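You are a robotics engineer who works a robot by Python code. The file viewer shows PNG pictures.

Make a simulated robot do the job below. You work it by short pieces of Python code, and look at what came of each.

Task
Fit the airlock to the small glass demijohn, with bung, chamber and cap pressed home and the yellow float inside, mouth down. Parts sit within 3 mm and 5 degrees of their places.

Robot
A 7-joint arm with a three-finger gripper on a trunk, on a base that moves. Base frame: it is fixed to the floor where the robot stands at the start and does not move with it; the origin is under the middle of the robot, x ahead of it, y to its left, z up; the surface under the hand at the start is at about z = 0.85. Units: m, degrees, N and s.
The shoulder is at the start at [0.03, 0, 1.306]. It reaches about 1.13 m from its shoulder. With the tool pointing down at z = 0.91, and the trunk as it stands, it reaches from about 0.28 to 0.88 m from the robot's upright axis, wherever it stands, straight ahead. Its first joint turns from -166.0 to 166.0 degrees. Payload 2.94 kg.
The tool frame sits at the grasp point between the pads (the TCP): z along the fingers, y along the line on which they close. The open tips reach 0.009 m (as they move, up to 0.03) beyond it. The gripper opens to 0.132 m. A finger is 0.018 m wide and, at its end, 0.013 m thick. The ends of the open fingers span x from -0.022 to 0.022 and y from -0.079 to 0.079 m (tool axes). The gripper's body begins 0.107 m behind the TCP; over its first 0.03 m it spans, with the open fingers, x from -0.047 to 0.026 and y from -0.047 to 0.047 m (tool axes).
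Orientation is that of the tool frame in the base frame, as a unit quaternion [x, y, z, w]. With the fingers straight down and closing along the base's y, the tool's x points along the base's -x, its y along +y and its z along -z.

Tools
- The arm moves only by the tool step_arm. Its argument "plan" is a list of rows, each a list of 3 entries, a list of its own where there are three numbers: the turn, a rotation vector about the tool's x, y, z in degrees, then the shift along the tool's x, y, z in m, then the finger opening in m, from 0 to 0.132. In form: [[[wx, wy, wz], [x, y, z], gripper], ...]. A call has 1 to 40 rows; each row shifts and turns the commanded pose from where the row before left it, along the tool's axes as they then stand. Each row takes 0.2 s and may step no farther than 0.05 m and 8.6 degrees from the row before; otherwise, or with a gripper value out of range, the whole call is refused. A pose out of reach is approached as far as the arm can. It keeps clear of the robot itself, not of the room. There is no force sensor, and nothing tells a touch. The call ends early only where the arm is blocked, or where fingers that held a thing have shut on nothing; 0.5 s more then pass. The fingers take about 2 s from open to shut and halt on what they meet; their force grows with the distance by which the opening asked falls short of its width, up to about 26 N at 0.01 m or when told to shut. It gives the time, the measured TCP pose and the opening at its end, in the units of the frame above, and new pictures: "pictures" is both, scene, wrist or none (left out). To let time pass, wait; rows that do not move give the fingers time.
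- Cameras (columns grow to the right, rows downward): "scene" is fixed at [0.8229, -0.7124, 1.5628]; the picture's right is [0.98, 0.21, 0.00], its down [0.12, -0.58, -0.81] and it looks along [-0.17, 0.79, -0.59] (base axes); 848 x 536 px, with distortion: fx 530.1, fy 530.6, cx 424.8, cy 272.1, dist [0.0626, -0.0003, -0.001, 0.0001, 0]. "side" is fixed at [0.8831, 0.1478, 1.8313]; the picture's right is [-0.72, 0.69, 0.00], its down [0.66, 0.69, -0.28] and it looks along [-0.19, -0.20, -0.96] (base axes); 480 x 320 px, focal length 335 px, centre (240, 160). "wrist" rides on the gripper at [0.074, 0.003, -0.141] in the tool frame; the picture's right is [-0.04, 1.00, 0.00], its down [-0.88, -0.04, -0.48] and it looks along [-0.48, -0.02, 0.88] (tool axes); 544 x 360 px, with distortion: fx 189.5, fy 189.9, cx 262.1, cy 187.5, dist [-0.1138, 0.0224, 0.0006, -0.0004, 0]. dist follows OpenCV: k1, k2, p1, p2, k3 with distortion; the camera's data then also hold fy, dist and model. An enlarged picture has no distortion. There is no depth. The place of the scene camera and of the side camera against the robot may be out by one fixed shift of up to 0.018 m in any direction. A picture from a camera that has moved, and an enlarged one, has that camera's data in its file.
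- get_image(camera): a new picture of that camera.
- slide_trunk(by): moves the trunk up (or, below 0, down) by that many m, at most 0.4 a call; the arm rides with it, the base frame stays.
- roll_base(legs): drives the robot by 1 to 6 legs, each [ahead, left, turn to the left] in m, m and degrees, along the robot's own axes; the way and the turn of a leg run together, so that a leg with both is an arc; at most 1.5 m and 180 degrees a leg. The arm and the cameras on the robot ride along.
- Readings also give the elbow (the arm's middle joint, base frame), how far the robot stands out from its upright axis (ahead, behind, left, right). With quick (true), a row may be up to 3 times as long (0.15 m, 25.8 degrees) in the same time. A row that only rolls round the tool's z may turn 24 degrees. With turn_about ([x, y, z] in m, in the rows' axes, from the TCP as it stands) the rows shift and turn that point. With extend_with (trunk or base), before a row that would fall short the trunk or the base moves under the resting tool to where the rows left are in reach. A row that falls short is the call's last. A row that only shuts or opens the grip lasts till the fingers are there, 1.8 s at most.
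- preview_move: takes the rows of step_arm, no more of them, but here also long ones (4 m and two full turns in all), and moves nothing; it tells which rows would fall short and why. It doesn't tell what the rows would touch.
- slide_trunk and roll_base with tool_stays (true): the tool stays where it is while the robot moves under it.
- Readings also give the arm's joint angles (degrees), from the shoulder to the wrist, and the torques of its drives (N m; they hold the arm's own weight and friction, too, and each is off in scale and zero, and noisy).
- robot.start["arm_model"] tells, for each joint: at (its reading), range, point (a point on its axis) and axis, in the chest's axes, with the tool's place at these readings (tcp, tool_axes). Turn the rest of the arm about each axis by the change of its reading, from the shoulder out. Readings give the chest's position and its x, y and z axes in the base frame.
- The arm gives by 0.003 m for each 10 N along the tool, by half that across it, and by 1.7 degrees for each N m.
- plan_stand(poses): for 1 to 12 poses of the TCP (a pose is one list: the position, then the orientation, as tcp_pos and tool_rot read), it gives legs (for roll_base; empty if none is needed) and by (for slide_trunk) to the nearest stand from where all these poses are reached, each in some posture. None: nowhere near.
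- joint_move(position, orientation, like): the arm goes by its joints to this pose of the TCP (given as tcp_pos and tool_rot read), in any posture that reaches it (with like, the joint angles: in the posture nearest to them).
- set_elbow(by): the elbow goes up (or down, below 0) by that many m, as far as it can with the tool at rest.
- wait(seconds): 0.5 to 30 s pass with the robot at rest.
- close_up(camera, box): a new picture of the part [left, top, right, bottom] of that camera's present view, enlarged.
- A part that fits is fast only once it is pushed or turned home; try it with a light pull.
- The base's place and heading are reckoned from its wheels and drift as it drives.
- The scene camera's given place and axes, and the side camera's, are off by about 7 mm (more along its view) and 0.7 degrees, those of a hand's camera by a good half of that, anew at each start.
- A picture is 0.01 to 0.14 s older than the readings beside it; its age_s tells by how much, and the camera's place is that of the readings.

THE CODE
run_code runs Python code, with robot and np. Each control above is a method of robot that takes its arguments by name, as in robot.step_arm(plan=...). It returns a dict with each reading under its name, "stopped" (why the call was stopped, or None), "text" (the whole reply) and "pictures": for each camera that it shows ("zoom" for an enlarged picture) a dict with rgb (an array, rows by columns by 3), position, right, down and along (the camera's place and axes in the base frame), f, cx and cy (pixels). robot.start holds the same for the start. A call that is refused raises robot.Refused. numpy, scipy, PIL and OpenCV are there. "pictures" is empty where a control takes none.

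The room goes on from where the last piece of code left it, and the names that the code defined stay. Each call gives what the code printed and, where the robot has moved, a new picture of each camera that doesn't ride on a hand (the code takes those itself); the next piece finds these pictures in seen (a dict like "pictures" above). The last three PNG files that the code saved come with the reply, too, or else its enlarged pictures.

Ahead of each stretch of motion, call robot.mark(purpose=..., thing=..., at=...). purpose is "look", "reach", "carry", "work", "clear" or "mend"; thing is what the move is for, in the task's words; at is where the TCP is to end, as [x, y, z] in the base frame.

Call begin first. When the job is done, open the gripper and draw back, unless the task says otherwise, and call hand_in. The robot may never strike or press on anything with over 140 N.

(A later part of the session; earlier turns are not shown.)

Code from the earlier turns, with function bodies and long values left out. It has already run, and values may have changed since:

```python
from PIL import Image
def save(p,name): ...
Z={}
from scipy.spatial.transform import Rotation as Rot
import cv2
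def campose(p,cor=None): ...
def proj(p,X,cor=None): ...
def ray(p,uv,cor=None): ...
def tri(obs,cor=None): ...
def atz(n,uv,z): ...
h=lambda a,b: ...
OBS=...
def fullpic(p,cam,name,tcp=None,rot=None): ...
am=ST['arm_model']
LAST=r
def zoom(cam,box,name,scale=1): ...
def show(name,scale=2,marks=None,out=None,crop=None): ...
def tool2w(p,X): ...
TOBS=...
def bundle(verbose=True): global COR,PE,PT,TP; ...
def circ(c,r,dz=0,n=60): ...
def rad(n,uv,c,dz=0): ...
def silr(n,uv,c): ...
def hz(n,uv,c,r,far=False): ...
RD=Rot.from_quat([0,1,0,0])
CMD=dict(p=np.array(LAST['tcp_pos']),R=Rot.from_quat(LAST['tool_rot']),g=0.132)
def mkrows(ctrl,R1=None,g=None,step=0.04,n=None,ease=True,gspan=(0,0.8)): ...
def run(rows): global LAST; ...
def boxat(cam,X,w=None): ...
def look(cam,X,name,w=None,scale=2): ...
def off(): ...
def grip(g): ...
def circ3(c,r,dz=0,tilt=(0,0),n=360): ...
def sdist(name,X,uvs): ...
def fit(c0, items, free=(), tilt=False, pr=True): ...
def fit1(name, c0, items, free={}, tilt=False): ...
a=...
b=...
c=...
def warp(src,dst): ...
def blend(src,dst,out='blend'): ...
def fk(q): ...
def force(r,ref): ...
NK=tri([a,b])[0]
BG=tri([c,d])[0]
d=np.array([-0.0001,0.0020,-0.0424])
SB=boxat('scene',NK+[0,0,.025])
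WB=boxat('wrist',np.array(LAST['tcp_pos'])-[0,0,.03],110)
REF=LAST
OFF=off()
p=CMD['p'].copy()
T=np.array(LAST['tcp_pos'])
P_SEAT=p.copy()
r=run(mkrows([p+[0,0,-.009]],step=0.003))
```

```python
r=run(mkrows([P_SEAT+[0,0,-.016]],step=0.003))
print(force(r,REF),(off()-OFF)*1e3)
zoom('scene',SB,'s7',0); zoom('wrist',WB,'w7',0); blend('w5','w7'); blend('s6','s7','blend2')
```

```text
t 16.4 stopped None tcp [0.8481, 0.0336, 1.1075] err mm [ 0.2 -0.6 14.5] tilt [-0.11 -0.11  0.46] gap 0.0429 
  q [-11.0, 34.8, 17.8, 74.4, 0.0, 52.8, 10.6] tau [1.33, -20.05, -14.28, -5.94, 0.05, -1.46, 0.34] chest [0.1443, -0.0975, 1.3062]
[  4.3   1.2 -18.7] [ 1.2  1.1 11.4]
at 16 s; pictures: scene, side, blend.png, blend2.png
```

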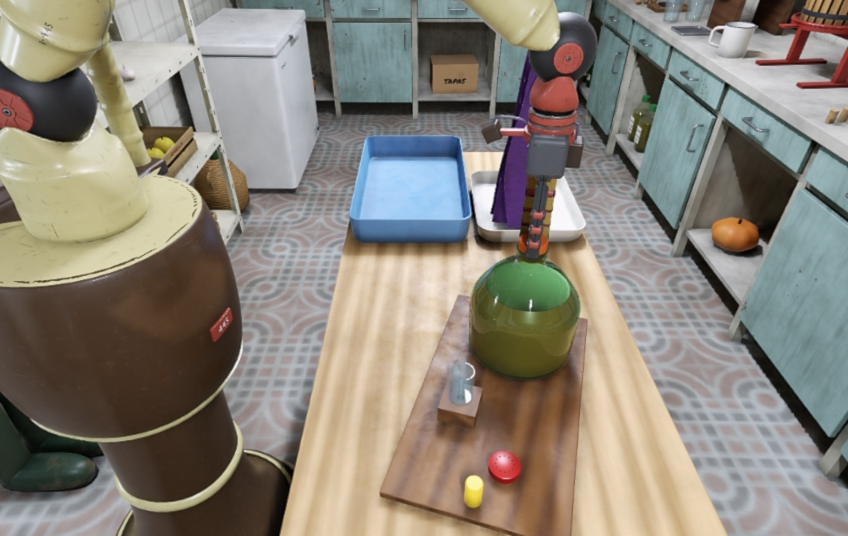

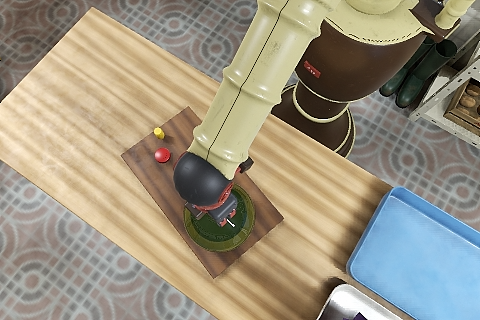

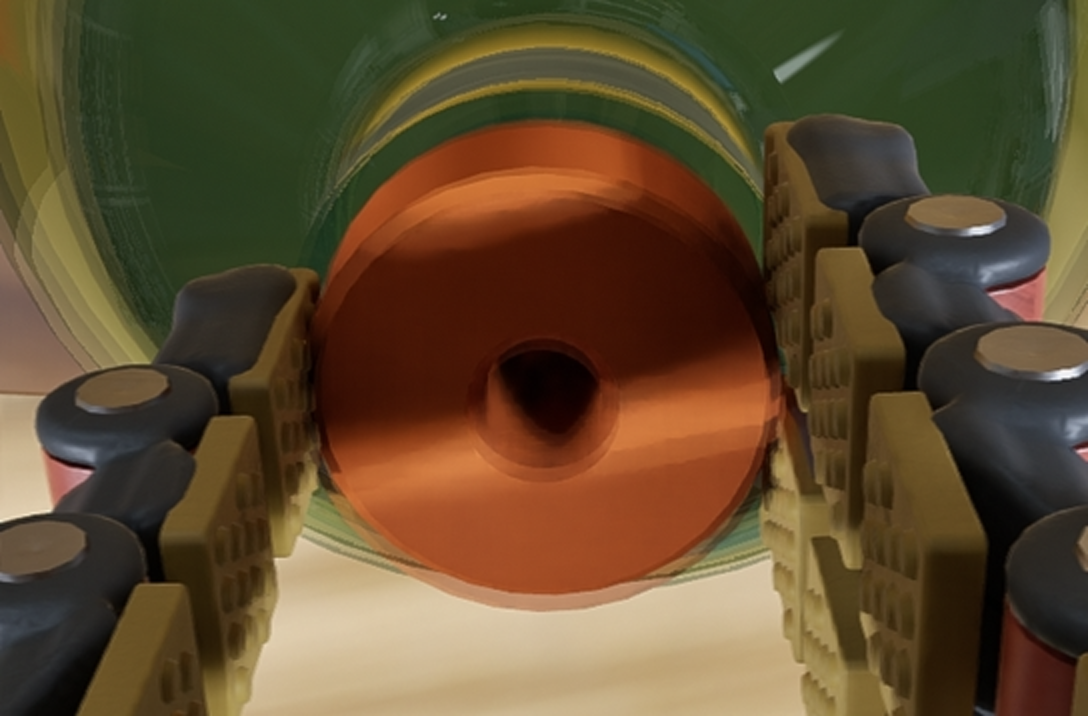

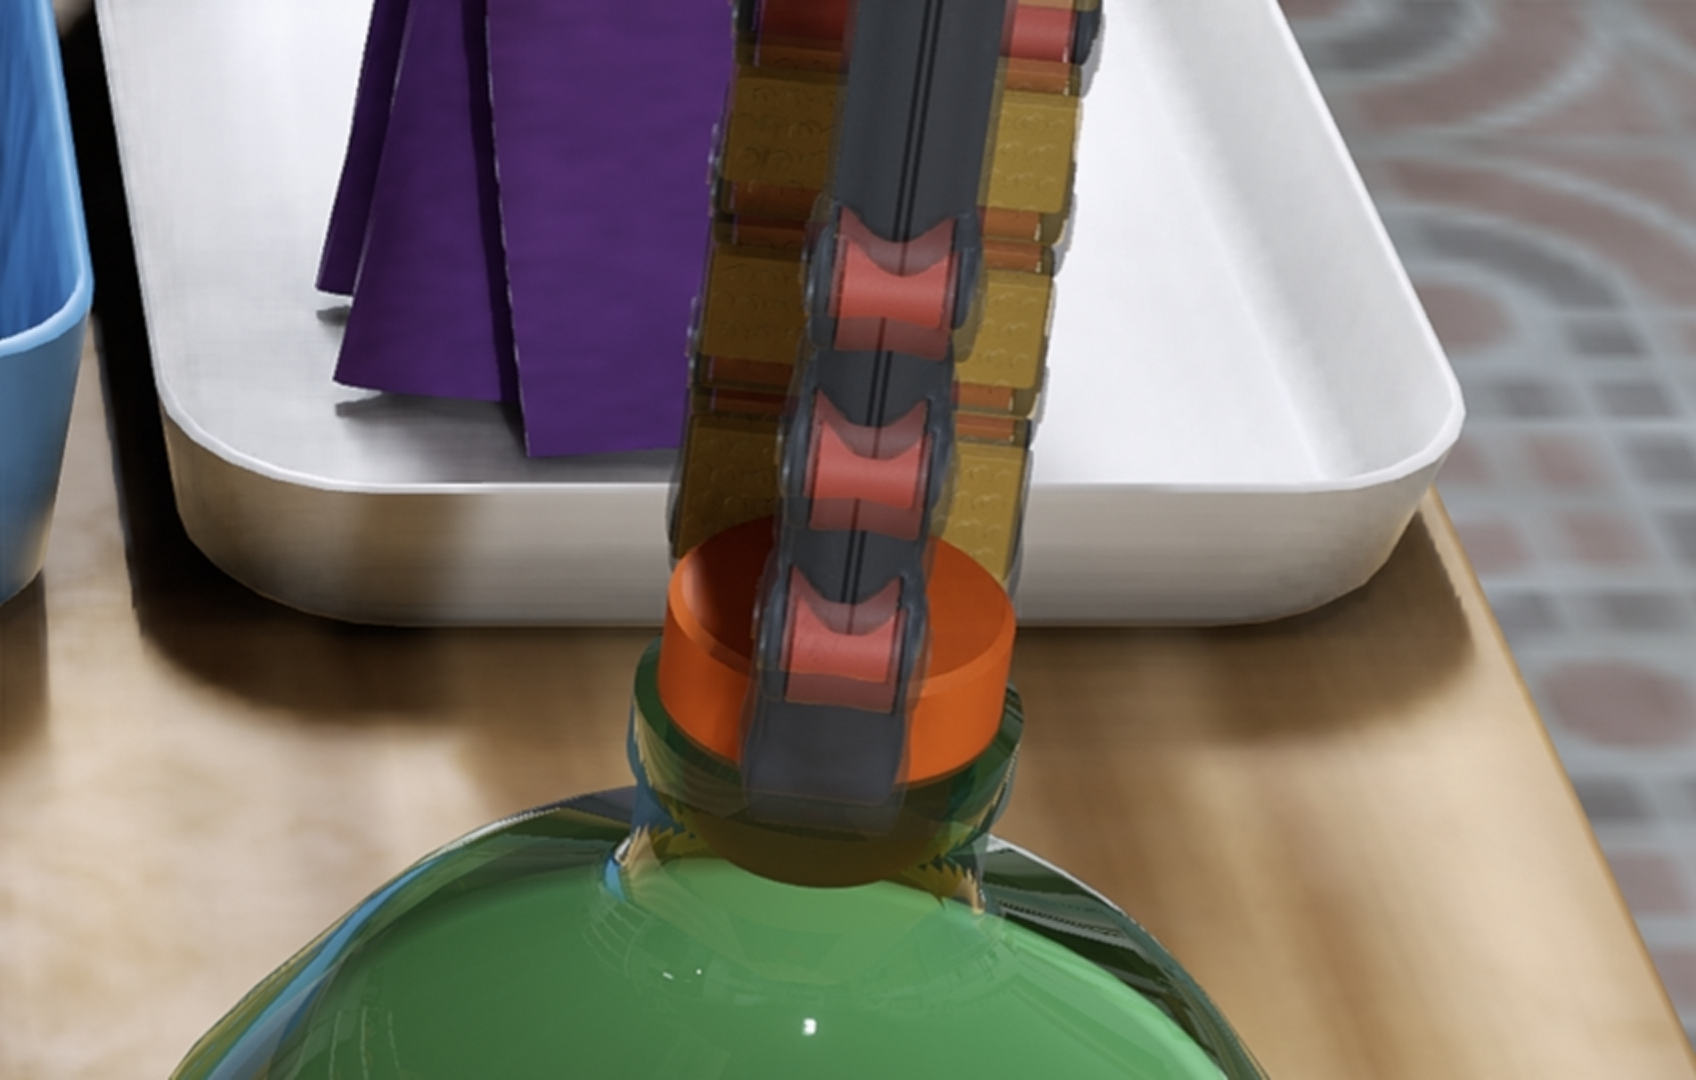

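```python
robot.mark(purpose='work',thing='bung',at=[0.8468,0.0333,1.110])
r=run(mkrows([P_SEAT+[0,0,-.0015]],step=0.005))
print(force(r,REF),(off()-OFF)*1e3)
zoom('scene',SB,'s8',0); zoom('wrist',WB,'w8',0); blend('w7','w8'); blend('s7','s8','blend2')
```

```text
t 17.6 stopped None tcp [0.848, 0.0336, 1.1075] err mm [ 0.1 -0.6  0. ] tilt [ 0.   -0.11  0.23] gap 0.0429 
  q [-11.0, 33.6, 18.2, 75.5, 0.1, 52.2, 10.8] tau [1.38, -36.52, -26.2, -12.01, -0.1, 0.92, 0.24] chest [0.1502, -0.0978, 1.3056]
[-3.3 -0.8  8.6] [ 1.1  1.1 -3.1]
at 18 s; pictures: scene, side, blend.png, blend2.png
```

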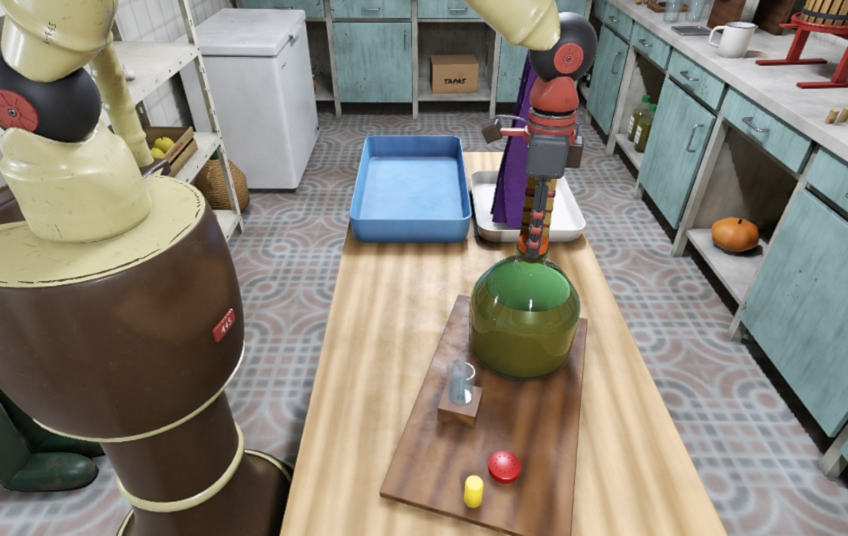

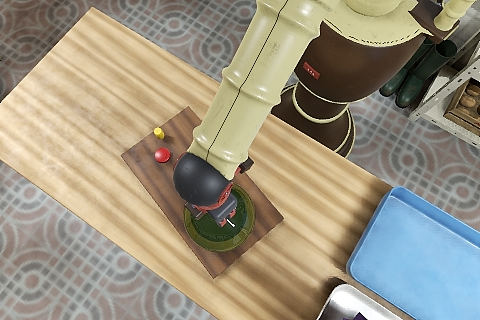

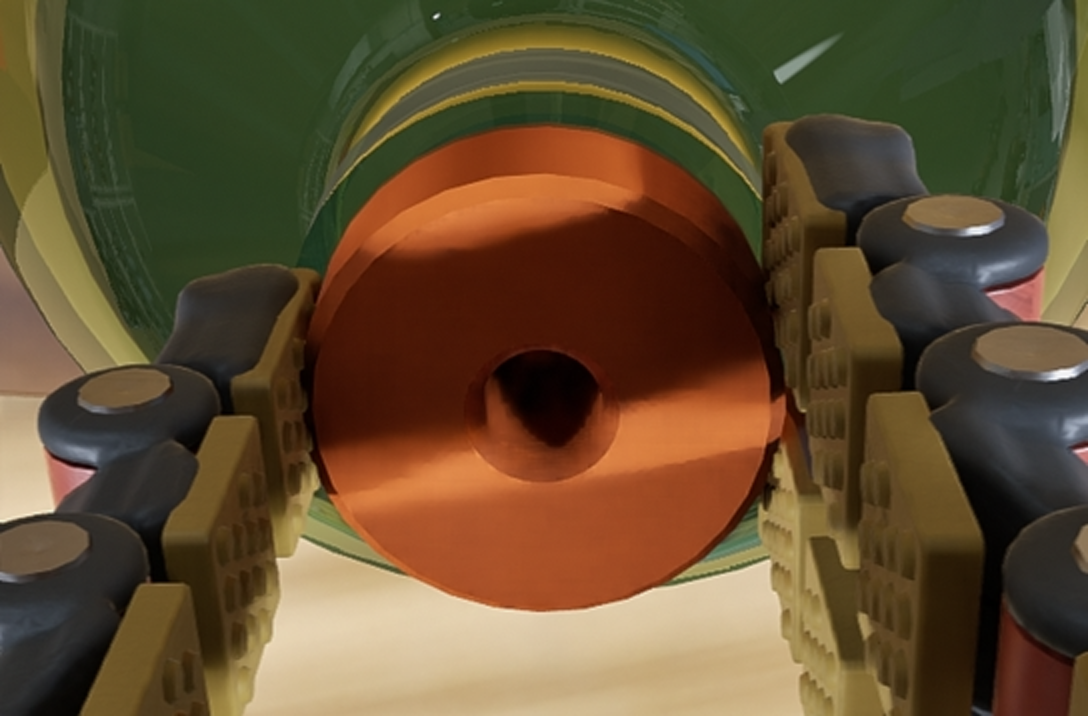

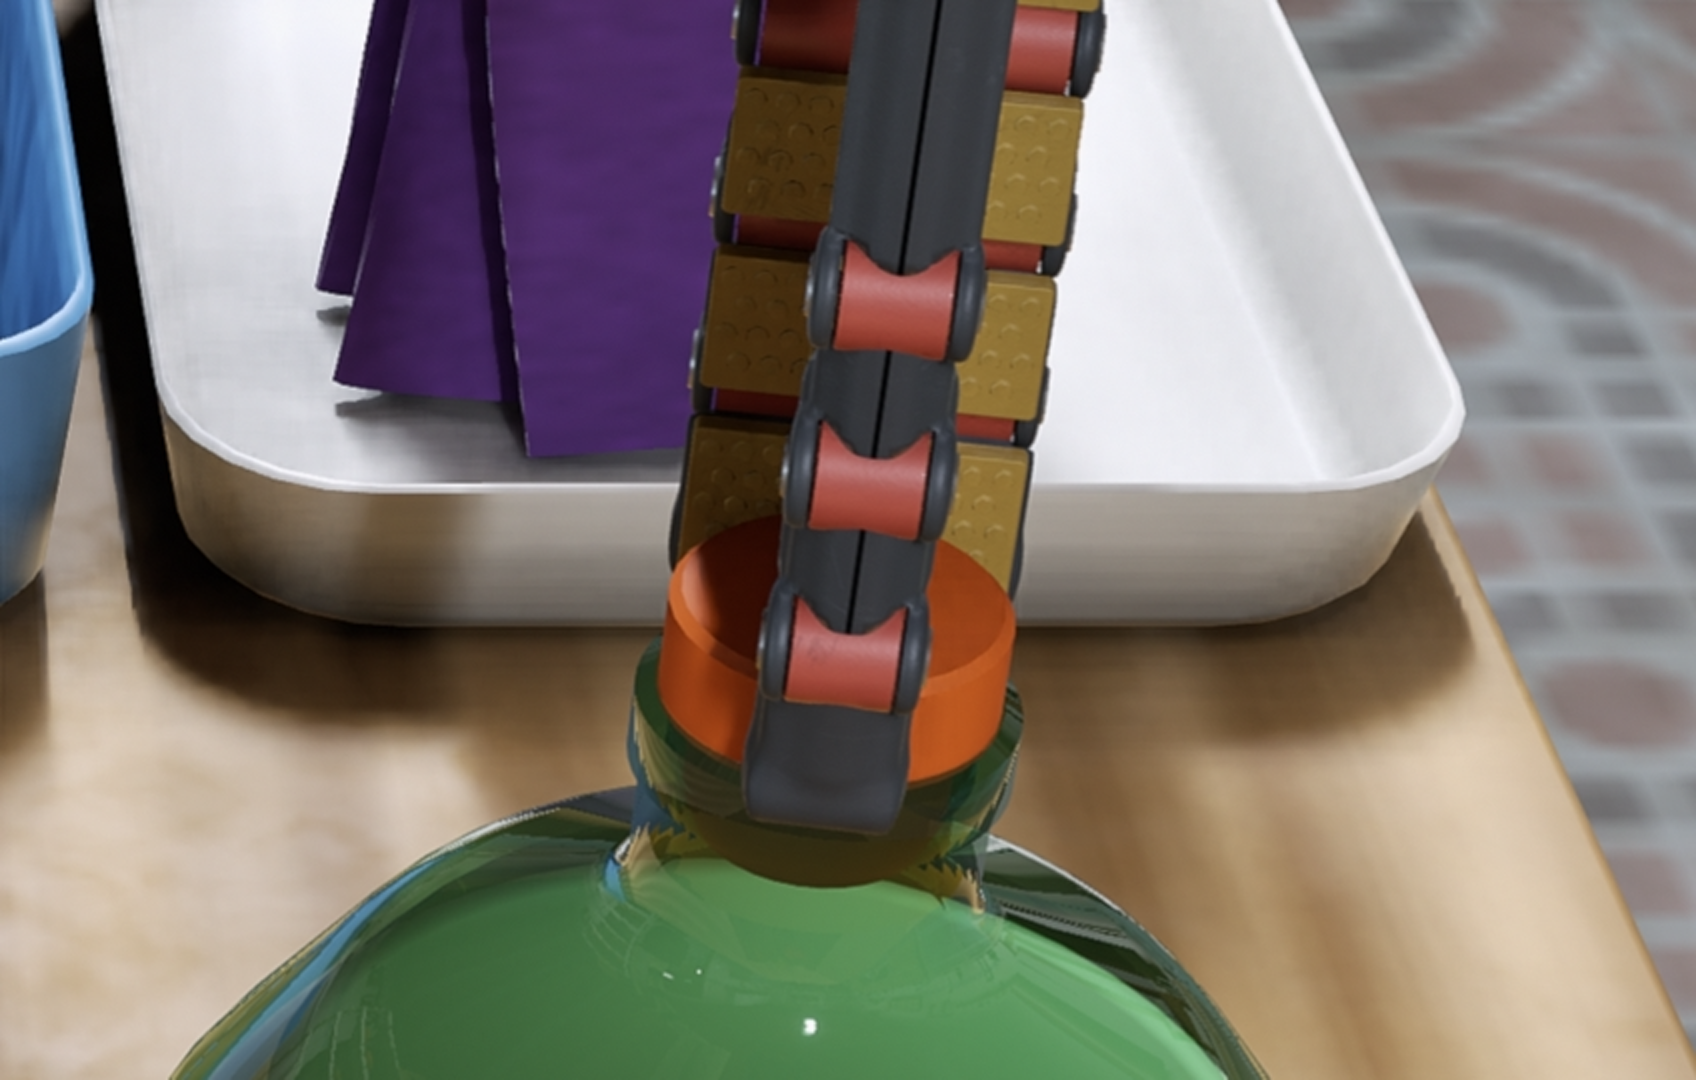

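```python
def trace(rows,p0):
    p=np.array(p0); out=[]
    for r_ in rows: p=p+RD.apply(r_[1]); out.append(p.copy())
    return np.array(out)
p=CMD['p'].copy()
robot.mark(purpose='clear',thing='bung',at=[0.847,0.033,1.16])
r=run(mkrows([p+[0,0,-.002]],g=0.043,n=1)+grip(0.064)+mkrows([p+[0,0,.05]],step=0.03))
look('wrist',NK+[0,0,.016],'w9',100)
look('scene',NK+[0,0,.025],'s9')
```

```text
t 19.3 stopped None tcp [0.8494, 0.0328, 1.161] err mm [ 1.5 -1.4  3.5] tilt [ 0.   -0.11  0.23] gap 0.064 
  q [-11.0, 31.5, 16.1, 74.6, 0.0, 57.5, 10.9] tau [0.31, -32.85, -25.07, -12.76, -0.09, 0.01, 0.09] chest [0.15, -0.0974, 1.306]
at 19 s; pictures: scene, side, w9.png, s9.png
```

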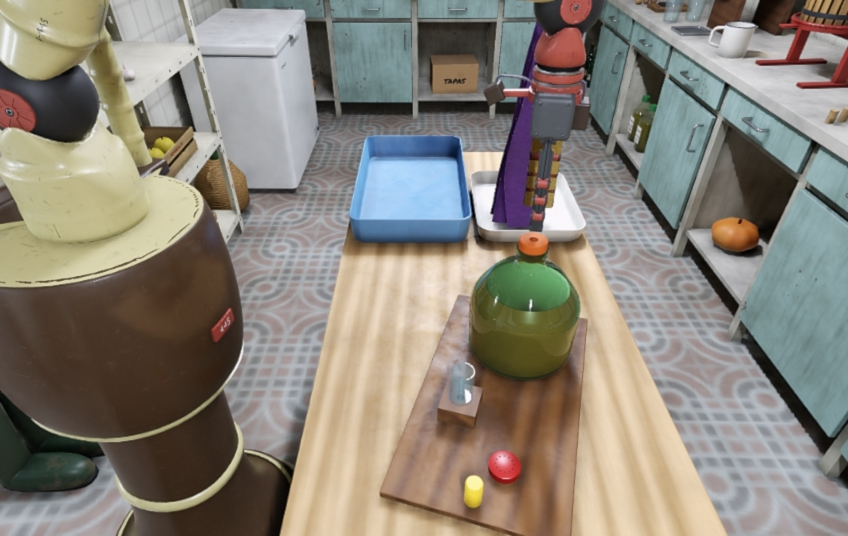

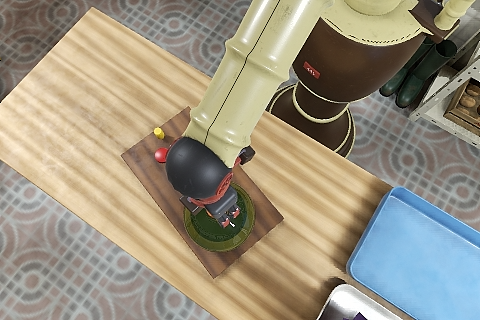

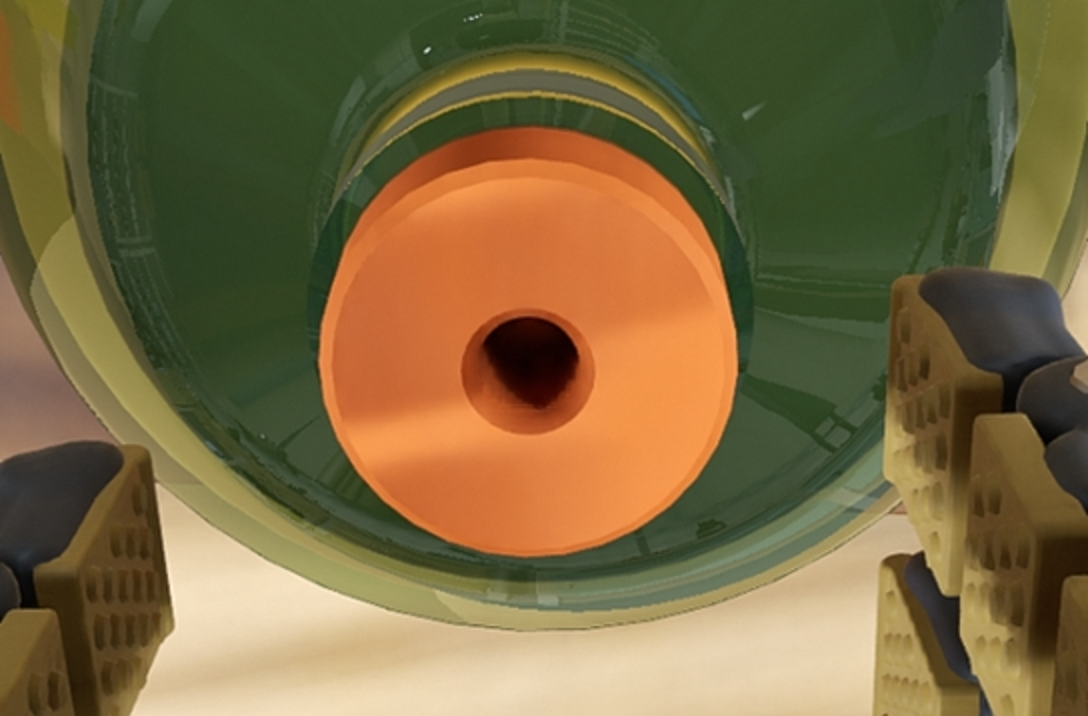

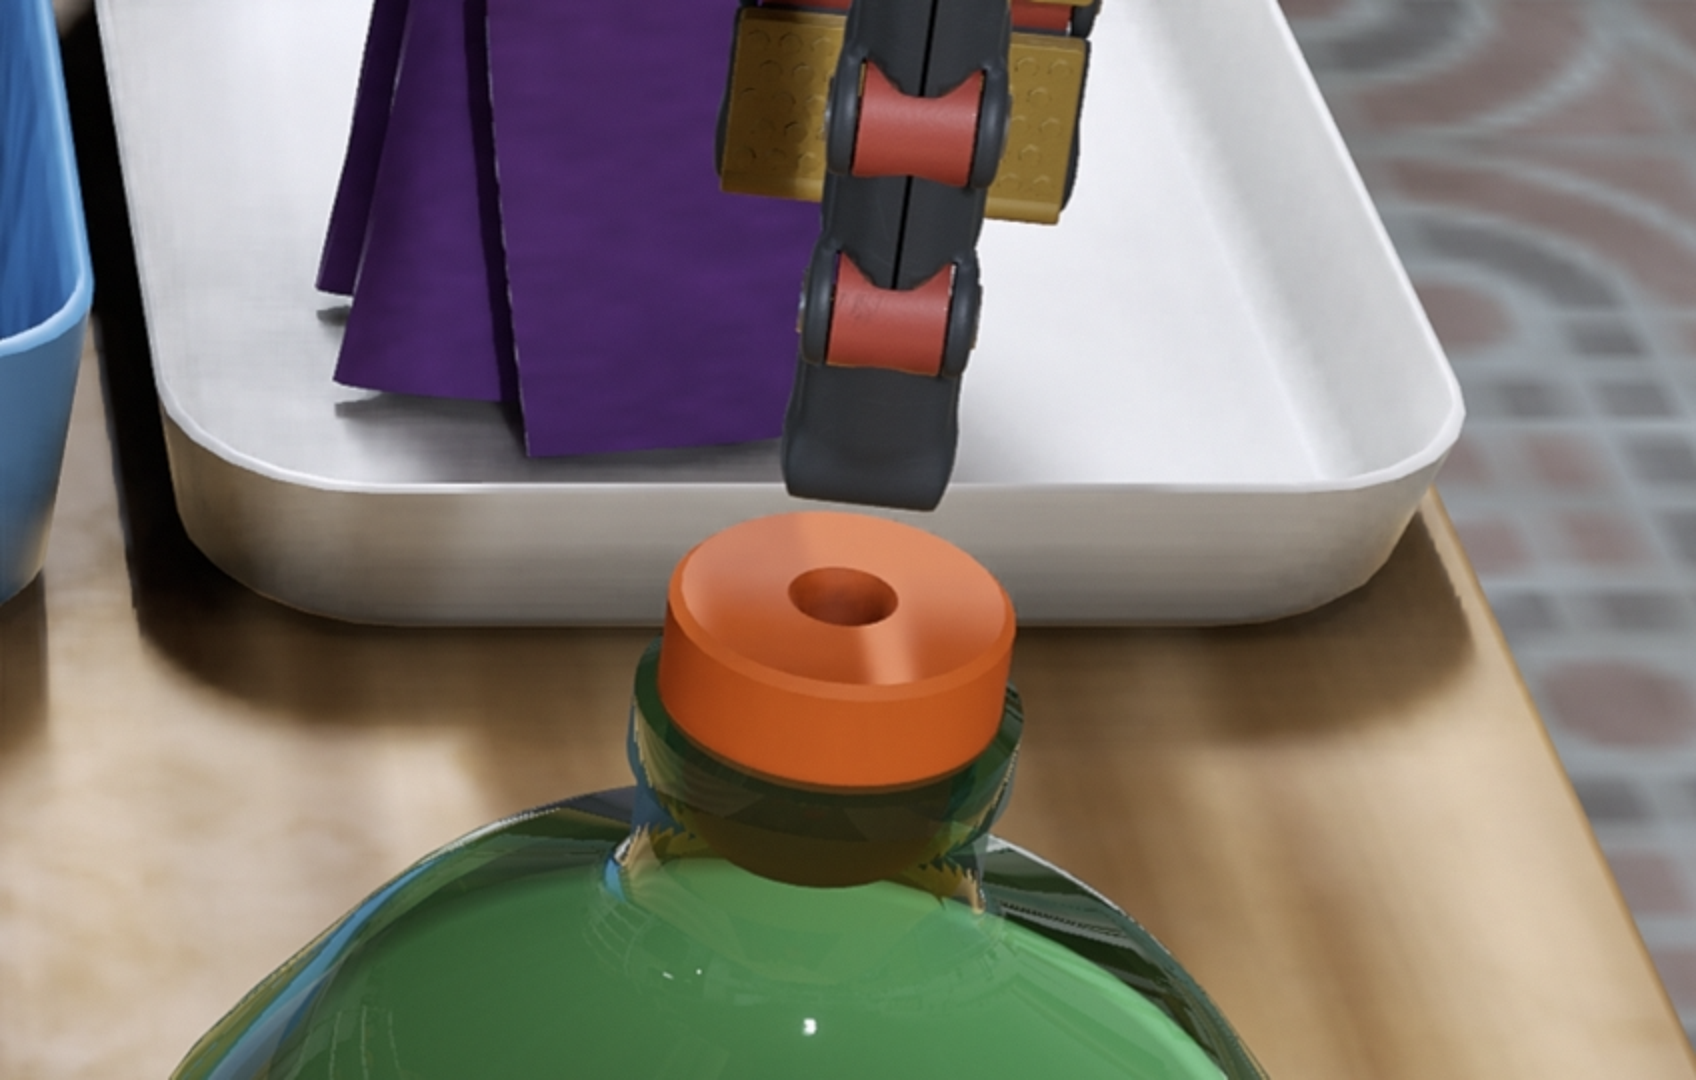

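```python
OBS['hole']=[('s9',h(843,596.5)),('w9',h(528,371.5)),('w8',h(543.5,413))]
sg=[.0004,.0007,.002]
TOBS.update({'h1':([.022,.032,.0265],sg,[('w9',h(892,279)),('s9',h(722,189))]),'h4':([-.022,.032,.027],sg,[('s9',h(1057,224))]),'h2':([.004,.032,.0265],sg,[('w9',h(884,473))]),'v1':([.009,-.032,.0265],sg,[('w9',h(149,448))]),'v2':([-.009,-.032,.0265],sg,[('w9',h(175,628))])})
bundle(False); print(PT['hole'],PT['neck'],PT['rim'],PT['tube']); 
for k in PE: print(np.array(k),(PE[k][:3]*1e3).round(2),np.degrees(PE[k][3:]).round(2))
tgt=np.array([PT['rim'][0],PT['rim'][1]-.0003,0.945]); e=tgt-[0,-.0009,.0025]
p=CMD['p'].copy()
rows=mkrows([[p[0]-.015,p[1]-.03,1.19],[e[0],e[1],1.17],[e[0],e[1],1.07],[e[0],e[1],1.0],e],g=0.06)
print(trace(rows,p))
robot.mark(purpose='reach',thing='chamber',at=tgt.tolist())
r=run(rows)
look('wrist',PT['rim']-[0,0,.02],'w10',130)
look('scene',PT['rim']-[0,0,.02],'s10')
look('side',PT['hole'],'d10')
```

```text
[0.8474 0.0332 1.0932] [0.8477 0.0333 1.077 ] [ 0.7666 -0.1372  0.9529] [ 0.7664 -0.1376  0.939 ]
[ 0.497  -0.0409  1.3142] [ 0.78 -0.19 -0.23] [-0.07 -0.09 -0.02]
[ 0.6383 -0.1408  1.3138] [ 0.31  0.07 -0.12] [ 0.06  0.03 -0.09]
[ 0.7318 -0.2602  0.9666] [-0.05  0.01 -0.08] [-0.02  0.09  0.03]
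[0.8467 0.0315 1.1545] [ 0.84 -0.46 -0.05] [-0.02 -0.   -0.  ]
[0.848  0.0336 1.1075] [-0.5  -0.34 -0.22] [-0.  0. -0.]
[0.8494 0.0328 1.161 ] [-0.55  0.77  0.79] [ 0.03 -0.02  0.04]
[[ 0.8436  0.0255  1.165 ]
 [ 0.8337  0.0051  1.1745]
 [ 0.8178 -0.028   1.1783]
 [ 0.8021 -0.0612  1.1741]
 [ 0.7871 -0.0931  1.1629]
 [ 0.7743 -0.1203  1.142 ]
 [ 0.7676 -0.1344  1.1089]
 [ 0.7666 -0.1366  1.072 ]
 [ 0.7666 -0.1366  1.035 ]
 [ 0.7666 -0.1366  0.998 ]
 [ 0.7666 -0.1366  0.9703]
 [ 0.7666 -0.1366  0.9518]
 [ 0.7666 -0.1366  0.9425]]
t 22.8 stopped None tcp [0.7657, -0.1371, 0.9426] err mm [-0.9 -0.5  0.1] tilt [-0.11  0.11 -0.34] gap 0.0607 
  q [3.8, 34.1, 30.3, 85.2, 0.2, 30.2, -3.6] tau [0.42, -30.76, -22.22, -8.32, -0.13, 0.03, 0.09] chest [0.1483, -0.0997, 1.3062]
at 23 s; pictures: scene, side, w10.png, s10.png, d10.png
```

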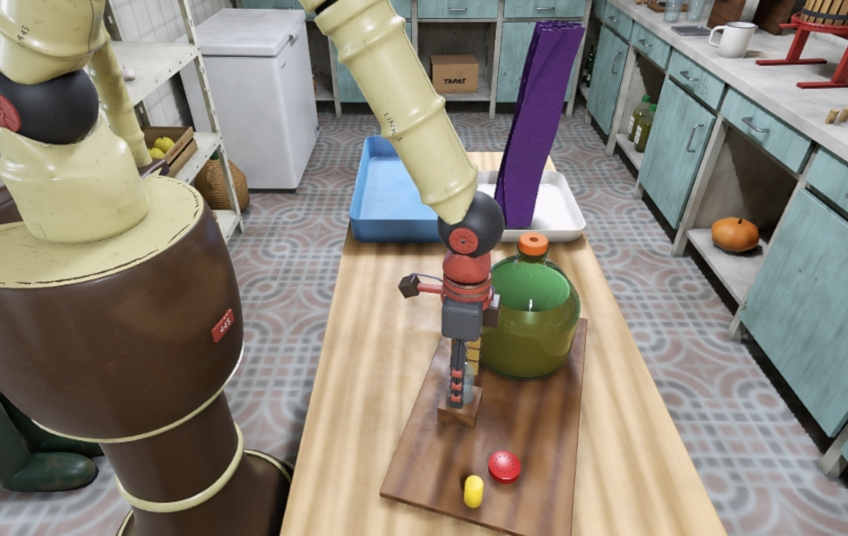

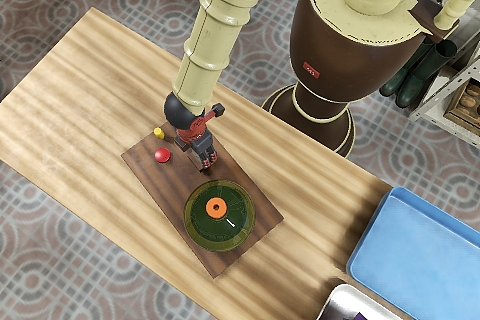

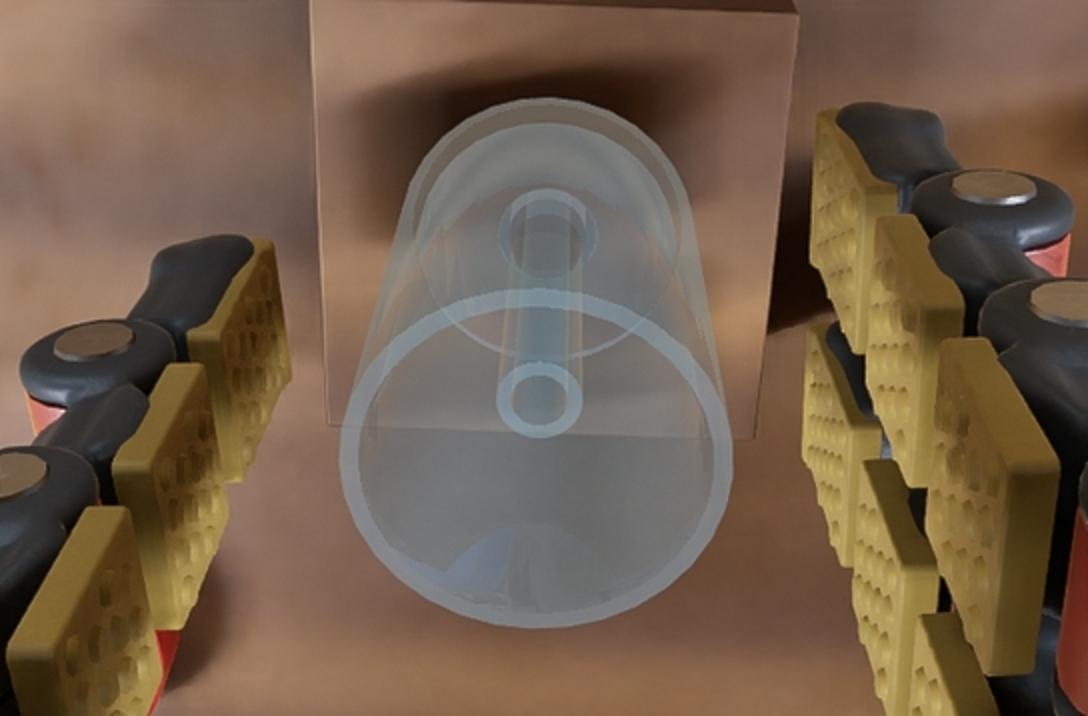

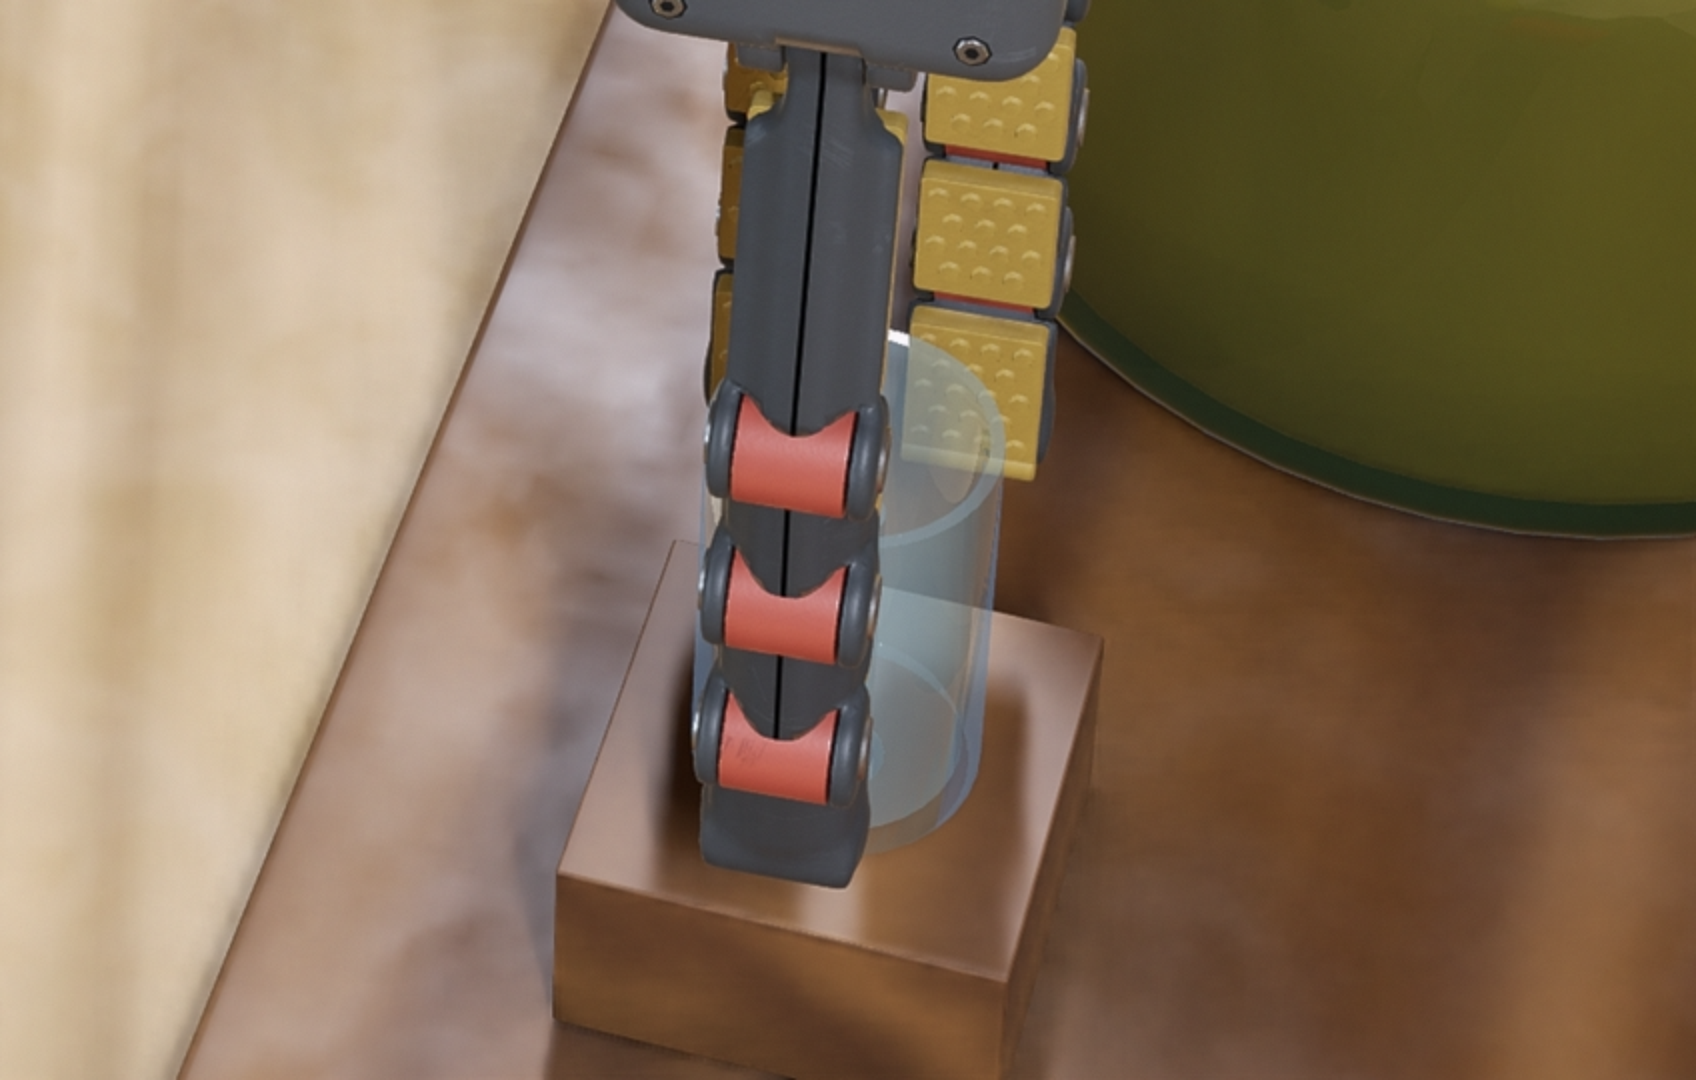

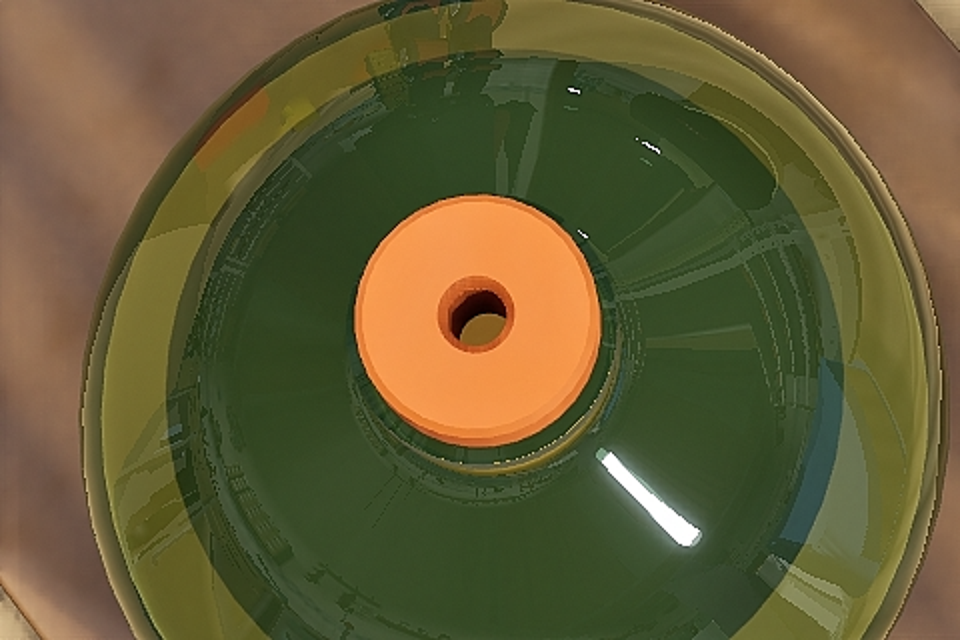

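```python
OBS['hole'].append(('d10',h(476.5,314)))
OBS['tube'].append(('w10',h(539.5,400)))
OBS['rim'].append(fit1('w10',PT['rim'],[([('r',0)],[(339,458),(734,460),(538,288),(537,628)])],dict(r=.019)))
OBS['st2']+=[('w10',h(799,14)),('s10',h(676,540))]; OBS['st3']+=[('w10',h(753,440)),('s10',h(1104,637))]; OBS['st4']+=[('w10',h(329,423)),('s10',h(1005,980))]; OBS['st1'].append(('s10',h(558,874)))
TOBS.update({'i1':([.022,.0303,.027],sg,[('w10',h(817,112))]),'i2':([.004,.0303,.027],sg,[('w10',h(809,263))]),'i3':([-.004,.0303,.027],sg,[('w10',h(807,327)),('s10',h(902,457))]),'i4':([-.022,.0303,.027],sg,[('w10',h(802,455)),('s10',h(1034,480))]),'x1':([.009,-.0303,.027],sg,[('w10',h(273,240))]),'x2':([-.009,-.0303,.027],sg,[('w10',h(292,380))])})
bundle(False)
T=np.array(LAST['tcp_pos']); Tt=T+PE[tuple(T)][:3]
print(PT['hole'],PT['rim'],PT['tube'],'rim - tcp',(PT['rim']-Tt)*1e3)
d=PT['rim']-Tt
assert np.abs(d[:2]).max()<.0013
r=run(grip(0.024))
look('wrist',PT['rim']-[0,0,.02],'w11',130); blend('w10','w11')
```

```text
w10 c [ 0.7677 -0.1377  0.9536] tilt [0. 0.] {'r': 18.76} rms 0.09 [268.264  234.1628]
[0.8471 0.033  1.0933] [ 0.7667 -0.1373  0.9526] [ 0.7666 -0.1374  0.9387] rim - tcp [ 1.7656 -0.5098 10.3866]
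Traceback (most recent call last):
  File "code25", line 11, in <module>
    assert np.abs(d[:2]).max()<.0013
           ^^^^^^^^^^^^^^^^^^^^^^^^^
AssertionError
at 23 s; pictures: none, as the robot has not moved
```

```python
r=run(mkrows([CMD['p']+[.0015,-.0005,0]],g=0.05,n=1)+grip(0.024))
look('wrist',PT['rim']-[0,0,.02],'w11',130); look('scene',PT['rim']-[0,0,.02],'s11',scale=0); blend('s10','s11')
```

```text
t 23.9 stopped None tcp [0.7666, -0.1371, 0.9445] err mm [-1.5  0.   2. ] tilt [-0.11  0.11 -0.34] gap 0.0369 
  q [3.8, 35.1, 28.4, 86.3, 0.1, 30.0, -3.5] tau [0.51, -30.55, -21.32, -8.07, -0.11, 0.03, 0.11] chest [0.1482, -0.0997, 1.3062]
at 24 s; pictures: scene, side, w11.png, blend.png
```

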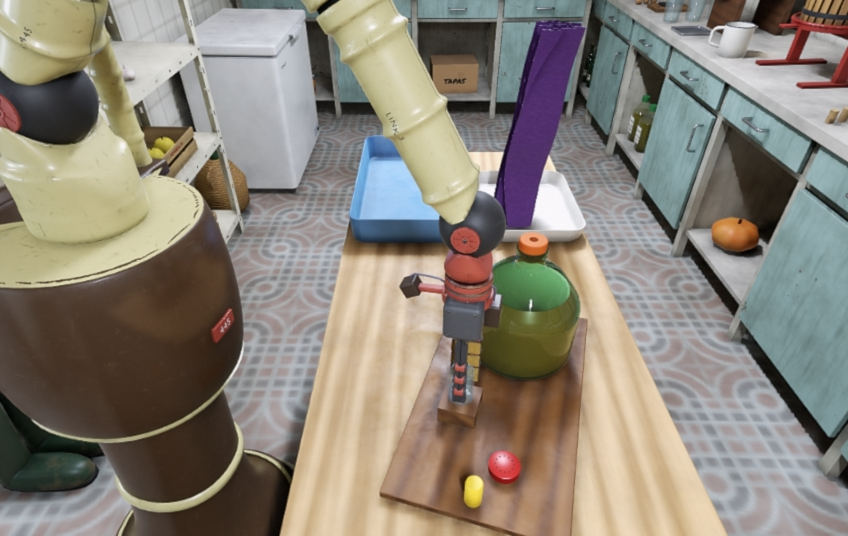

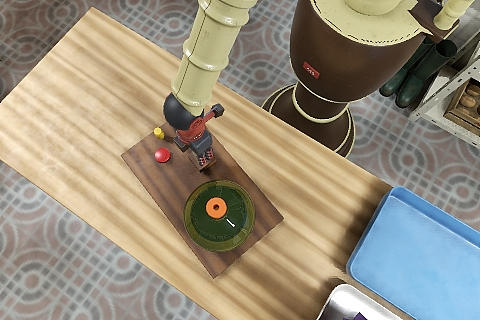

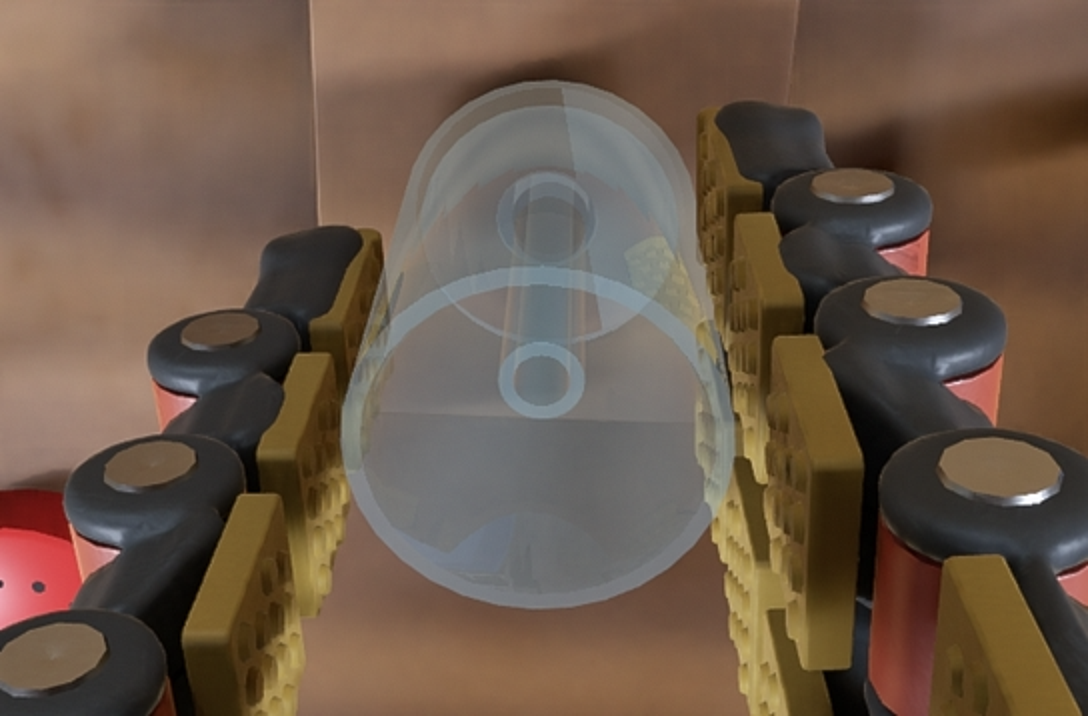

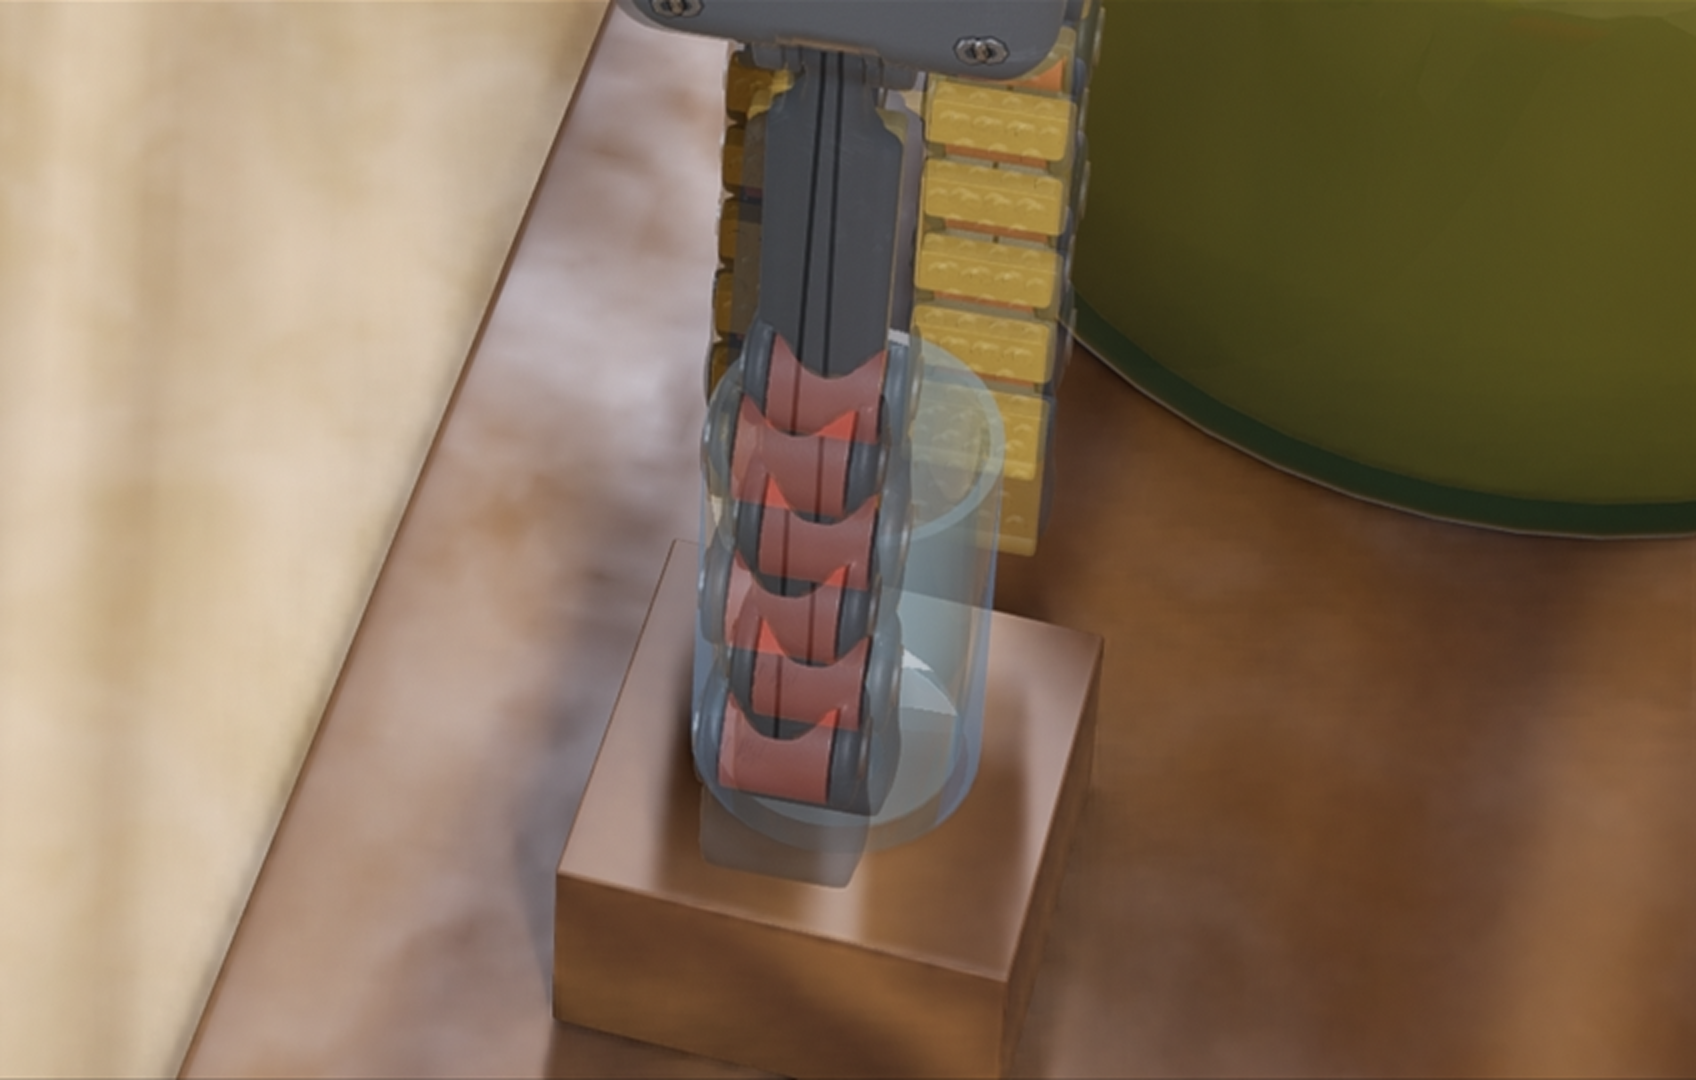

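```python
p=CMD['p'].copy()
tgt=np.array([0.8471,0.033,1.186]); e=tgt-[-.0003,-.0008,.003]
rows=mkrows([[p[0],p[1],1.0],[p[0],p[1],1.06],[p[0],p[1],1.14],[p[0]+.015,p[1]+.03,1.24],[e[0],e[1],1.25],e])
print(trace(rows,p))
robot.mark(purpose='carry',thing='chamber',at=tgt.tolist())
r=run(rows)
look('wrist',PT['hole']+[0,0,.04],'w12',110)
look('scene',PT['hole']+[0,0,.04],'s12')
```

```text
[[ 0.7681 -0.1371  0.9549]
 [ 0.7681 -0.1371  0.9797]
 [ 0.7681 -0.1371  1.0169]
 [ 0.7681 -0.1371  1.0541]
 [ 0.7682 -0.1368  1.0913]
 [ 0.7695 -0.1343  1.1283]
 [ 0.7729 -0.1275  1.1647]
 [ 0.7803 -0.1121  1.1975]
 [ 0.7924 -0.0862  1.2209]
 [ 0.8069 -0.0547  1.234 ]
 [ 0.8223 -0.0212  1.2383]
 [ 0.8372  0.0114  1.2299]
 [ 0.8451  0.0287  1.2101]
 [ 0.8472  0.0333  1.1923]
 [ 0.8474  0.0338  1.183 ]]
t 27.9 stopped None tcp [0.8465, 0.0315, 1.1837] err mm [-0.9 -2.3  0.7] tilt [-0.11  0.23 -0.34] gap 0.0369 
  q [-10.9, 30.4, 15.1, 74.2, 0.1, 60.1, 11.2] tau [0.92, -32.75, -24.41, -12.41, 0.06, -0.1, 0.04] chest [0.1487, -0.097, 1.3052]
at 28 s; pictures: scene, side, w12.png, s12.png
```

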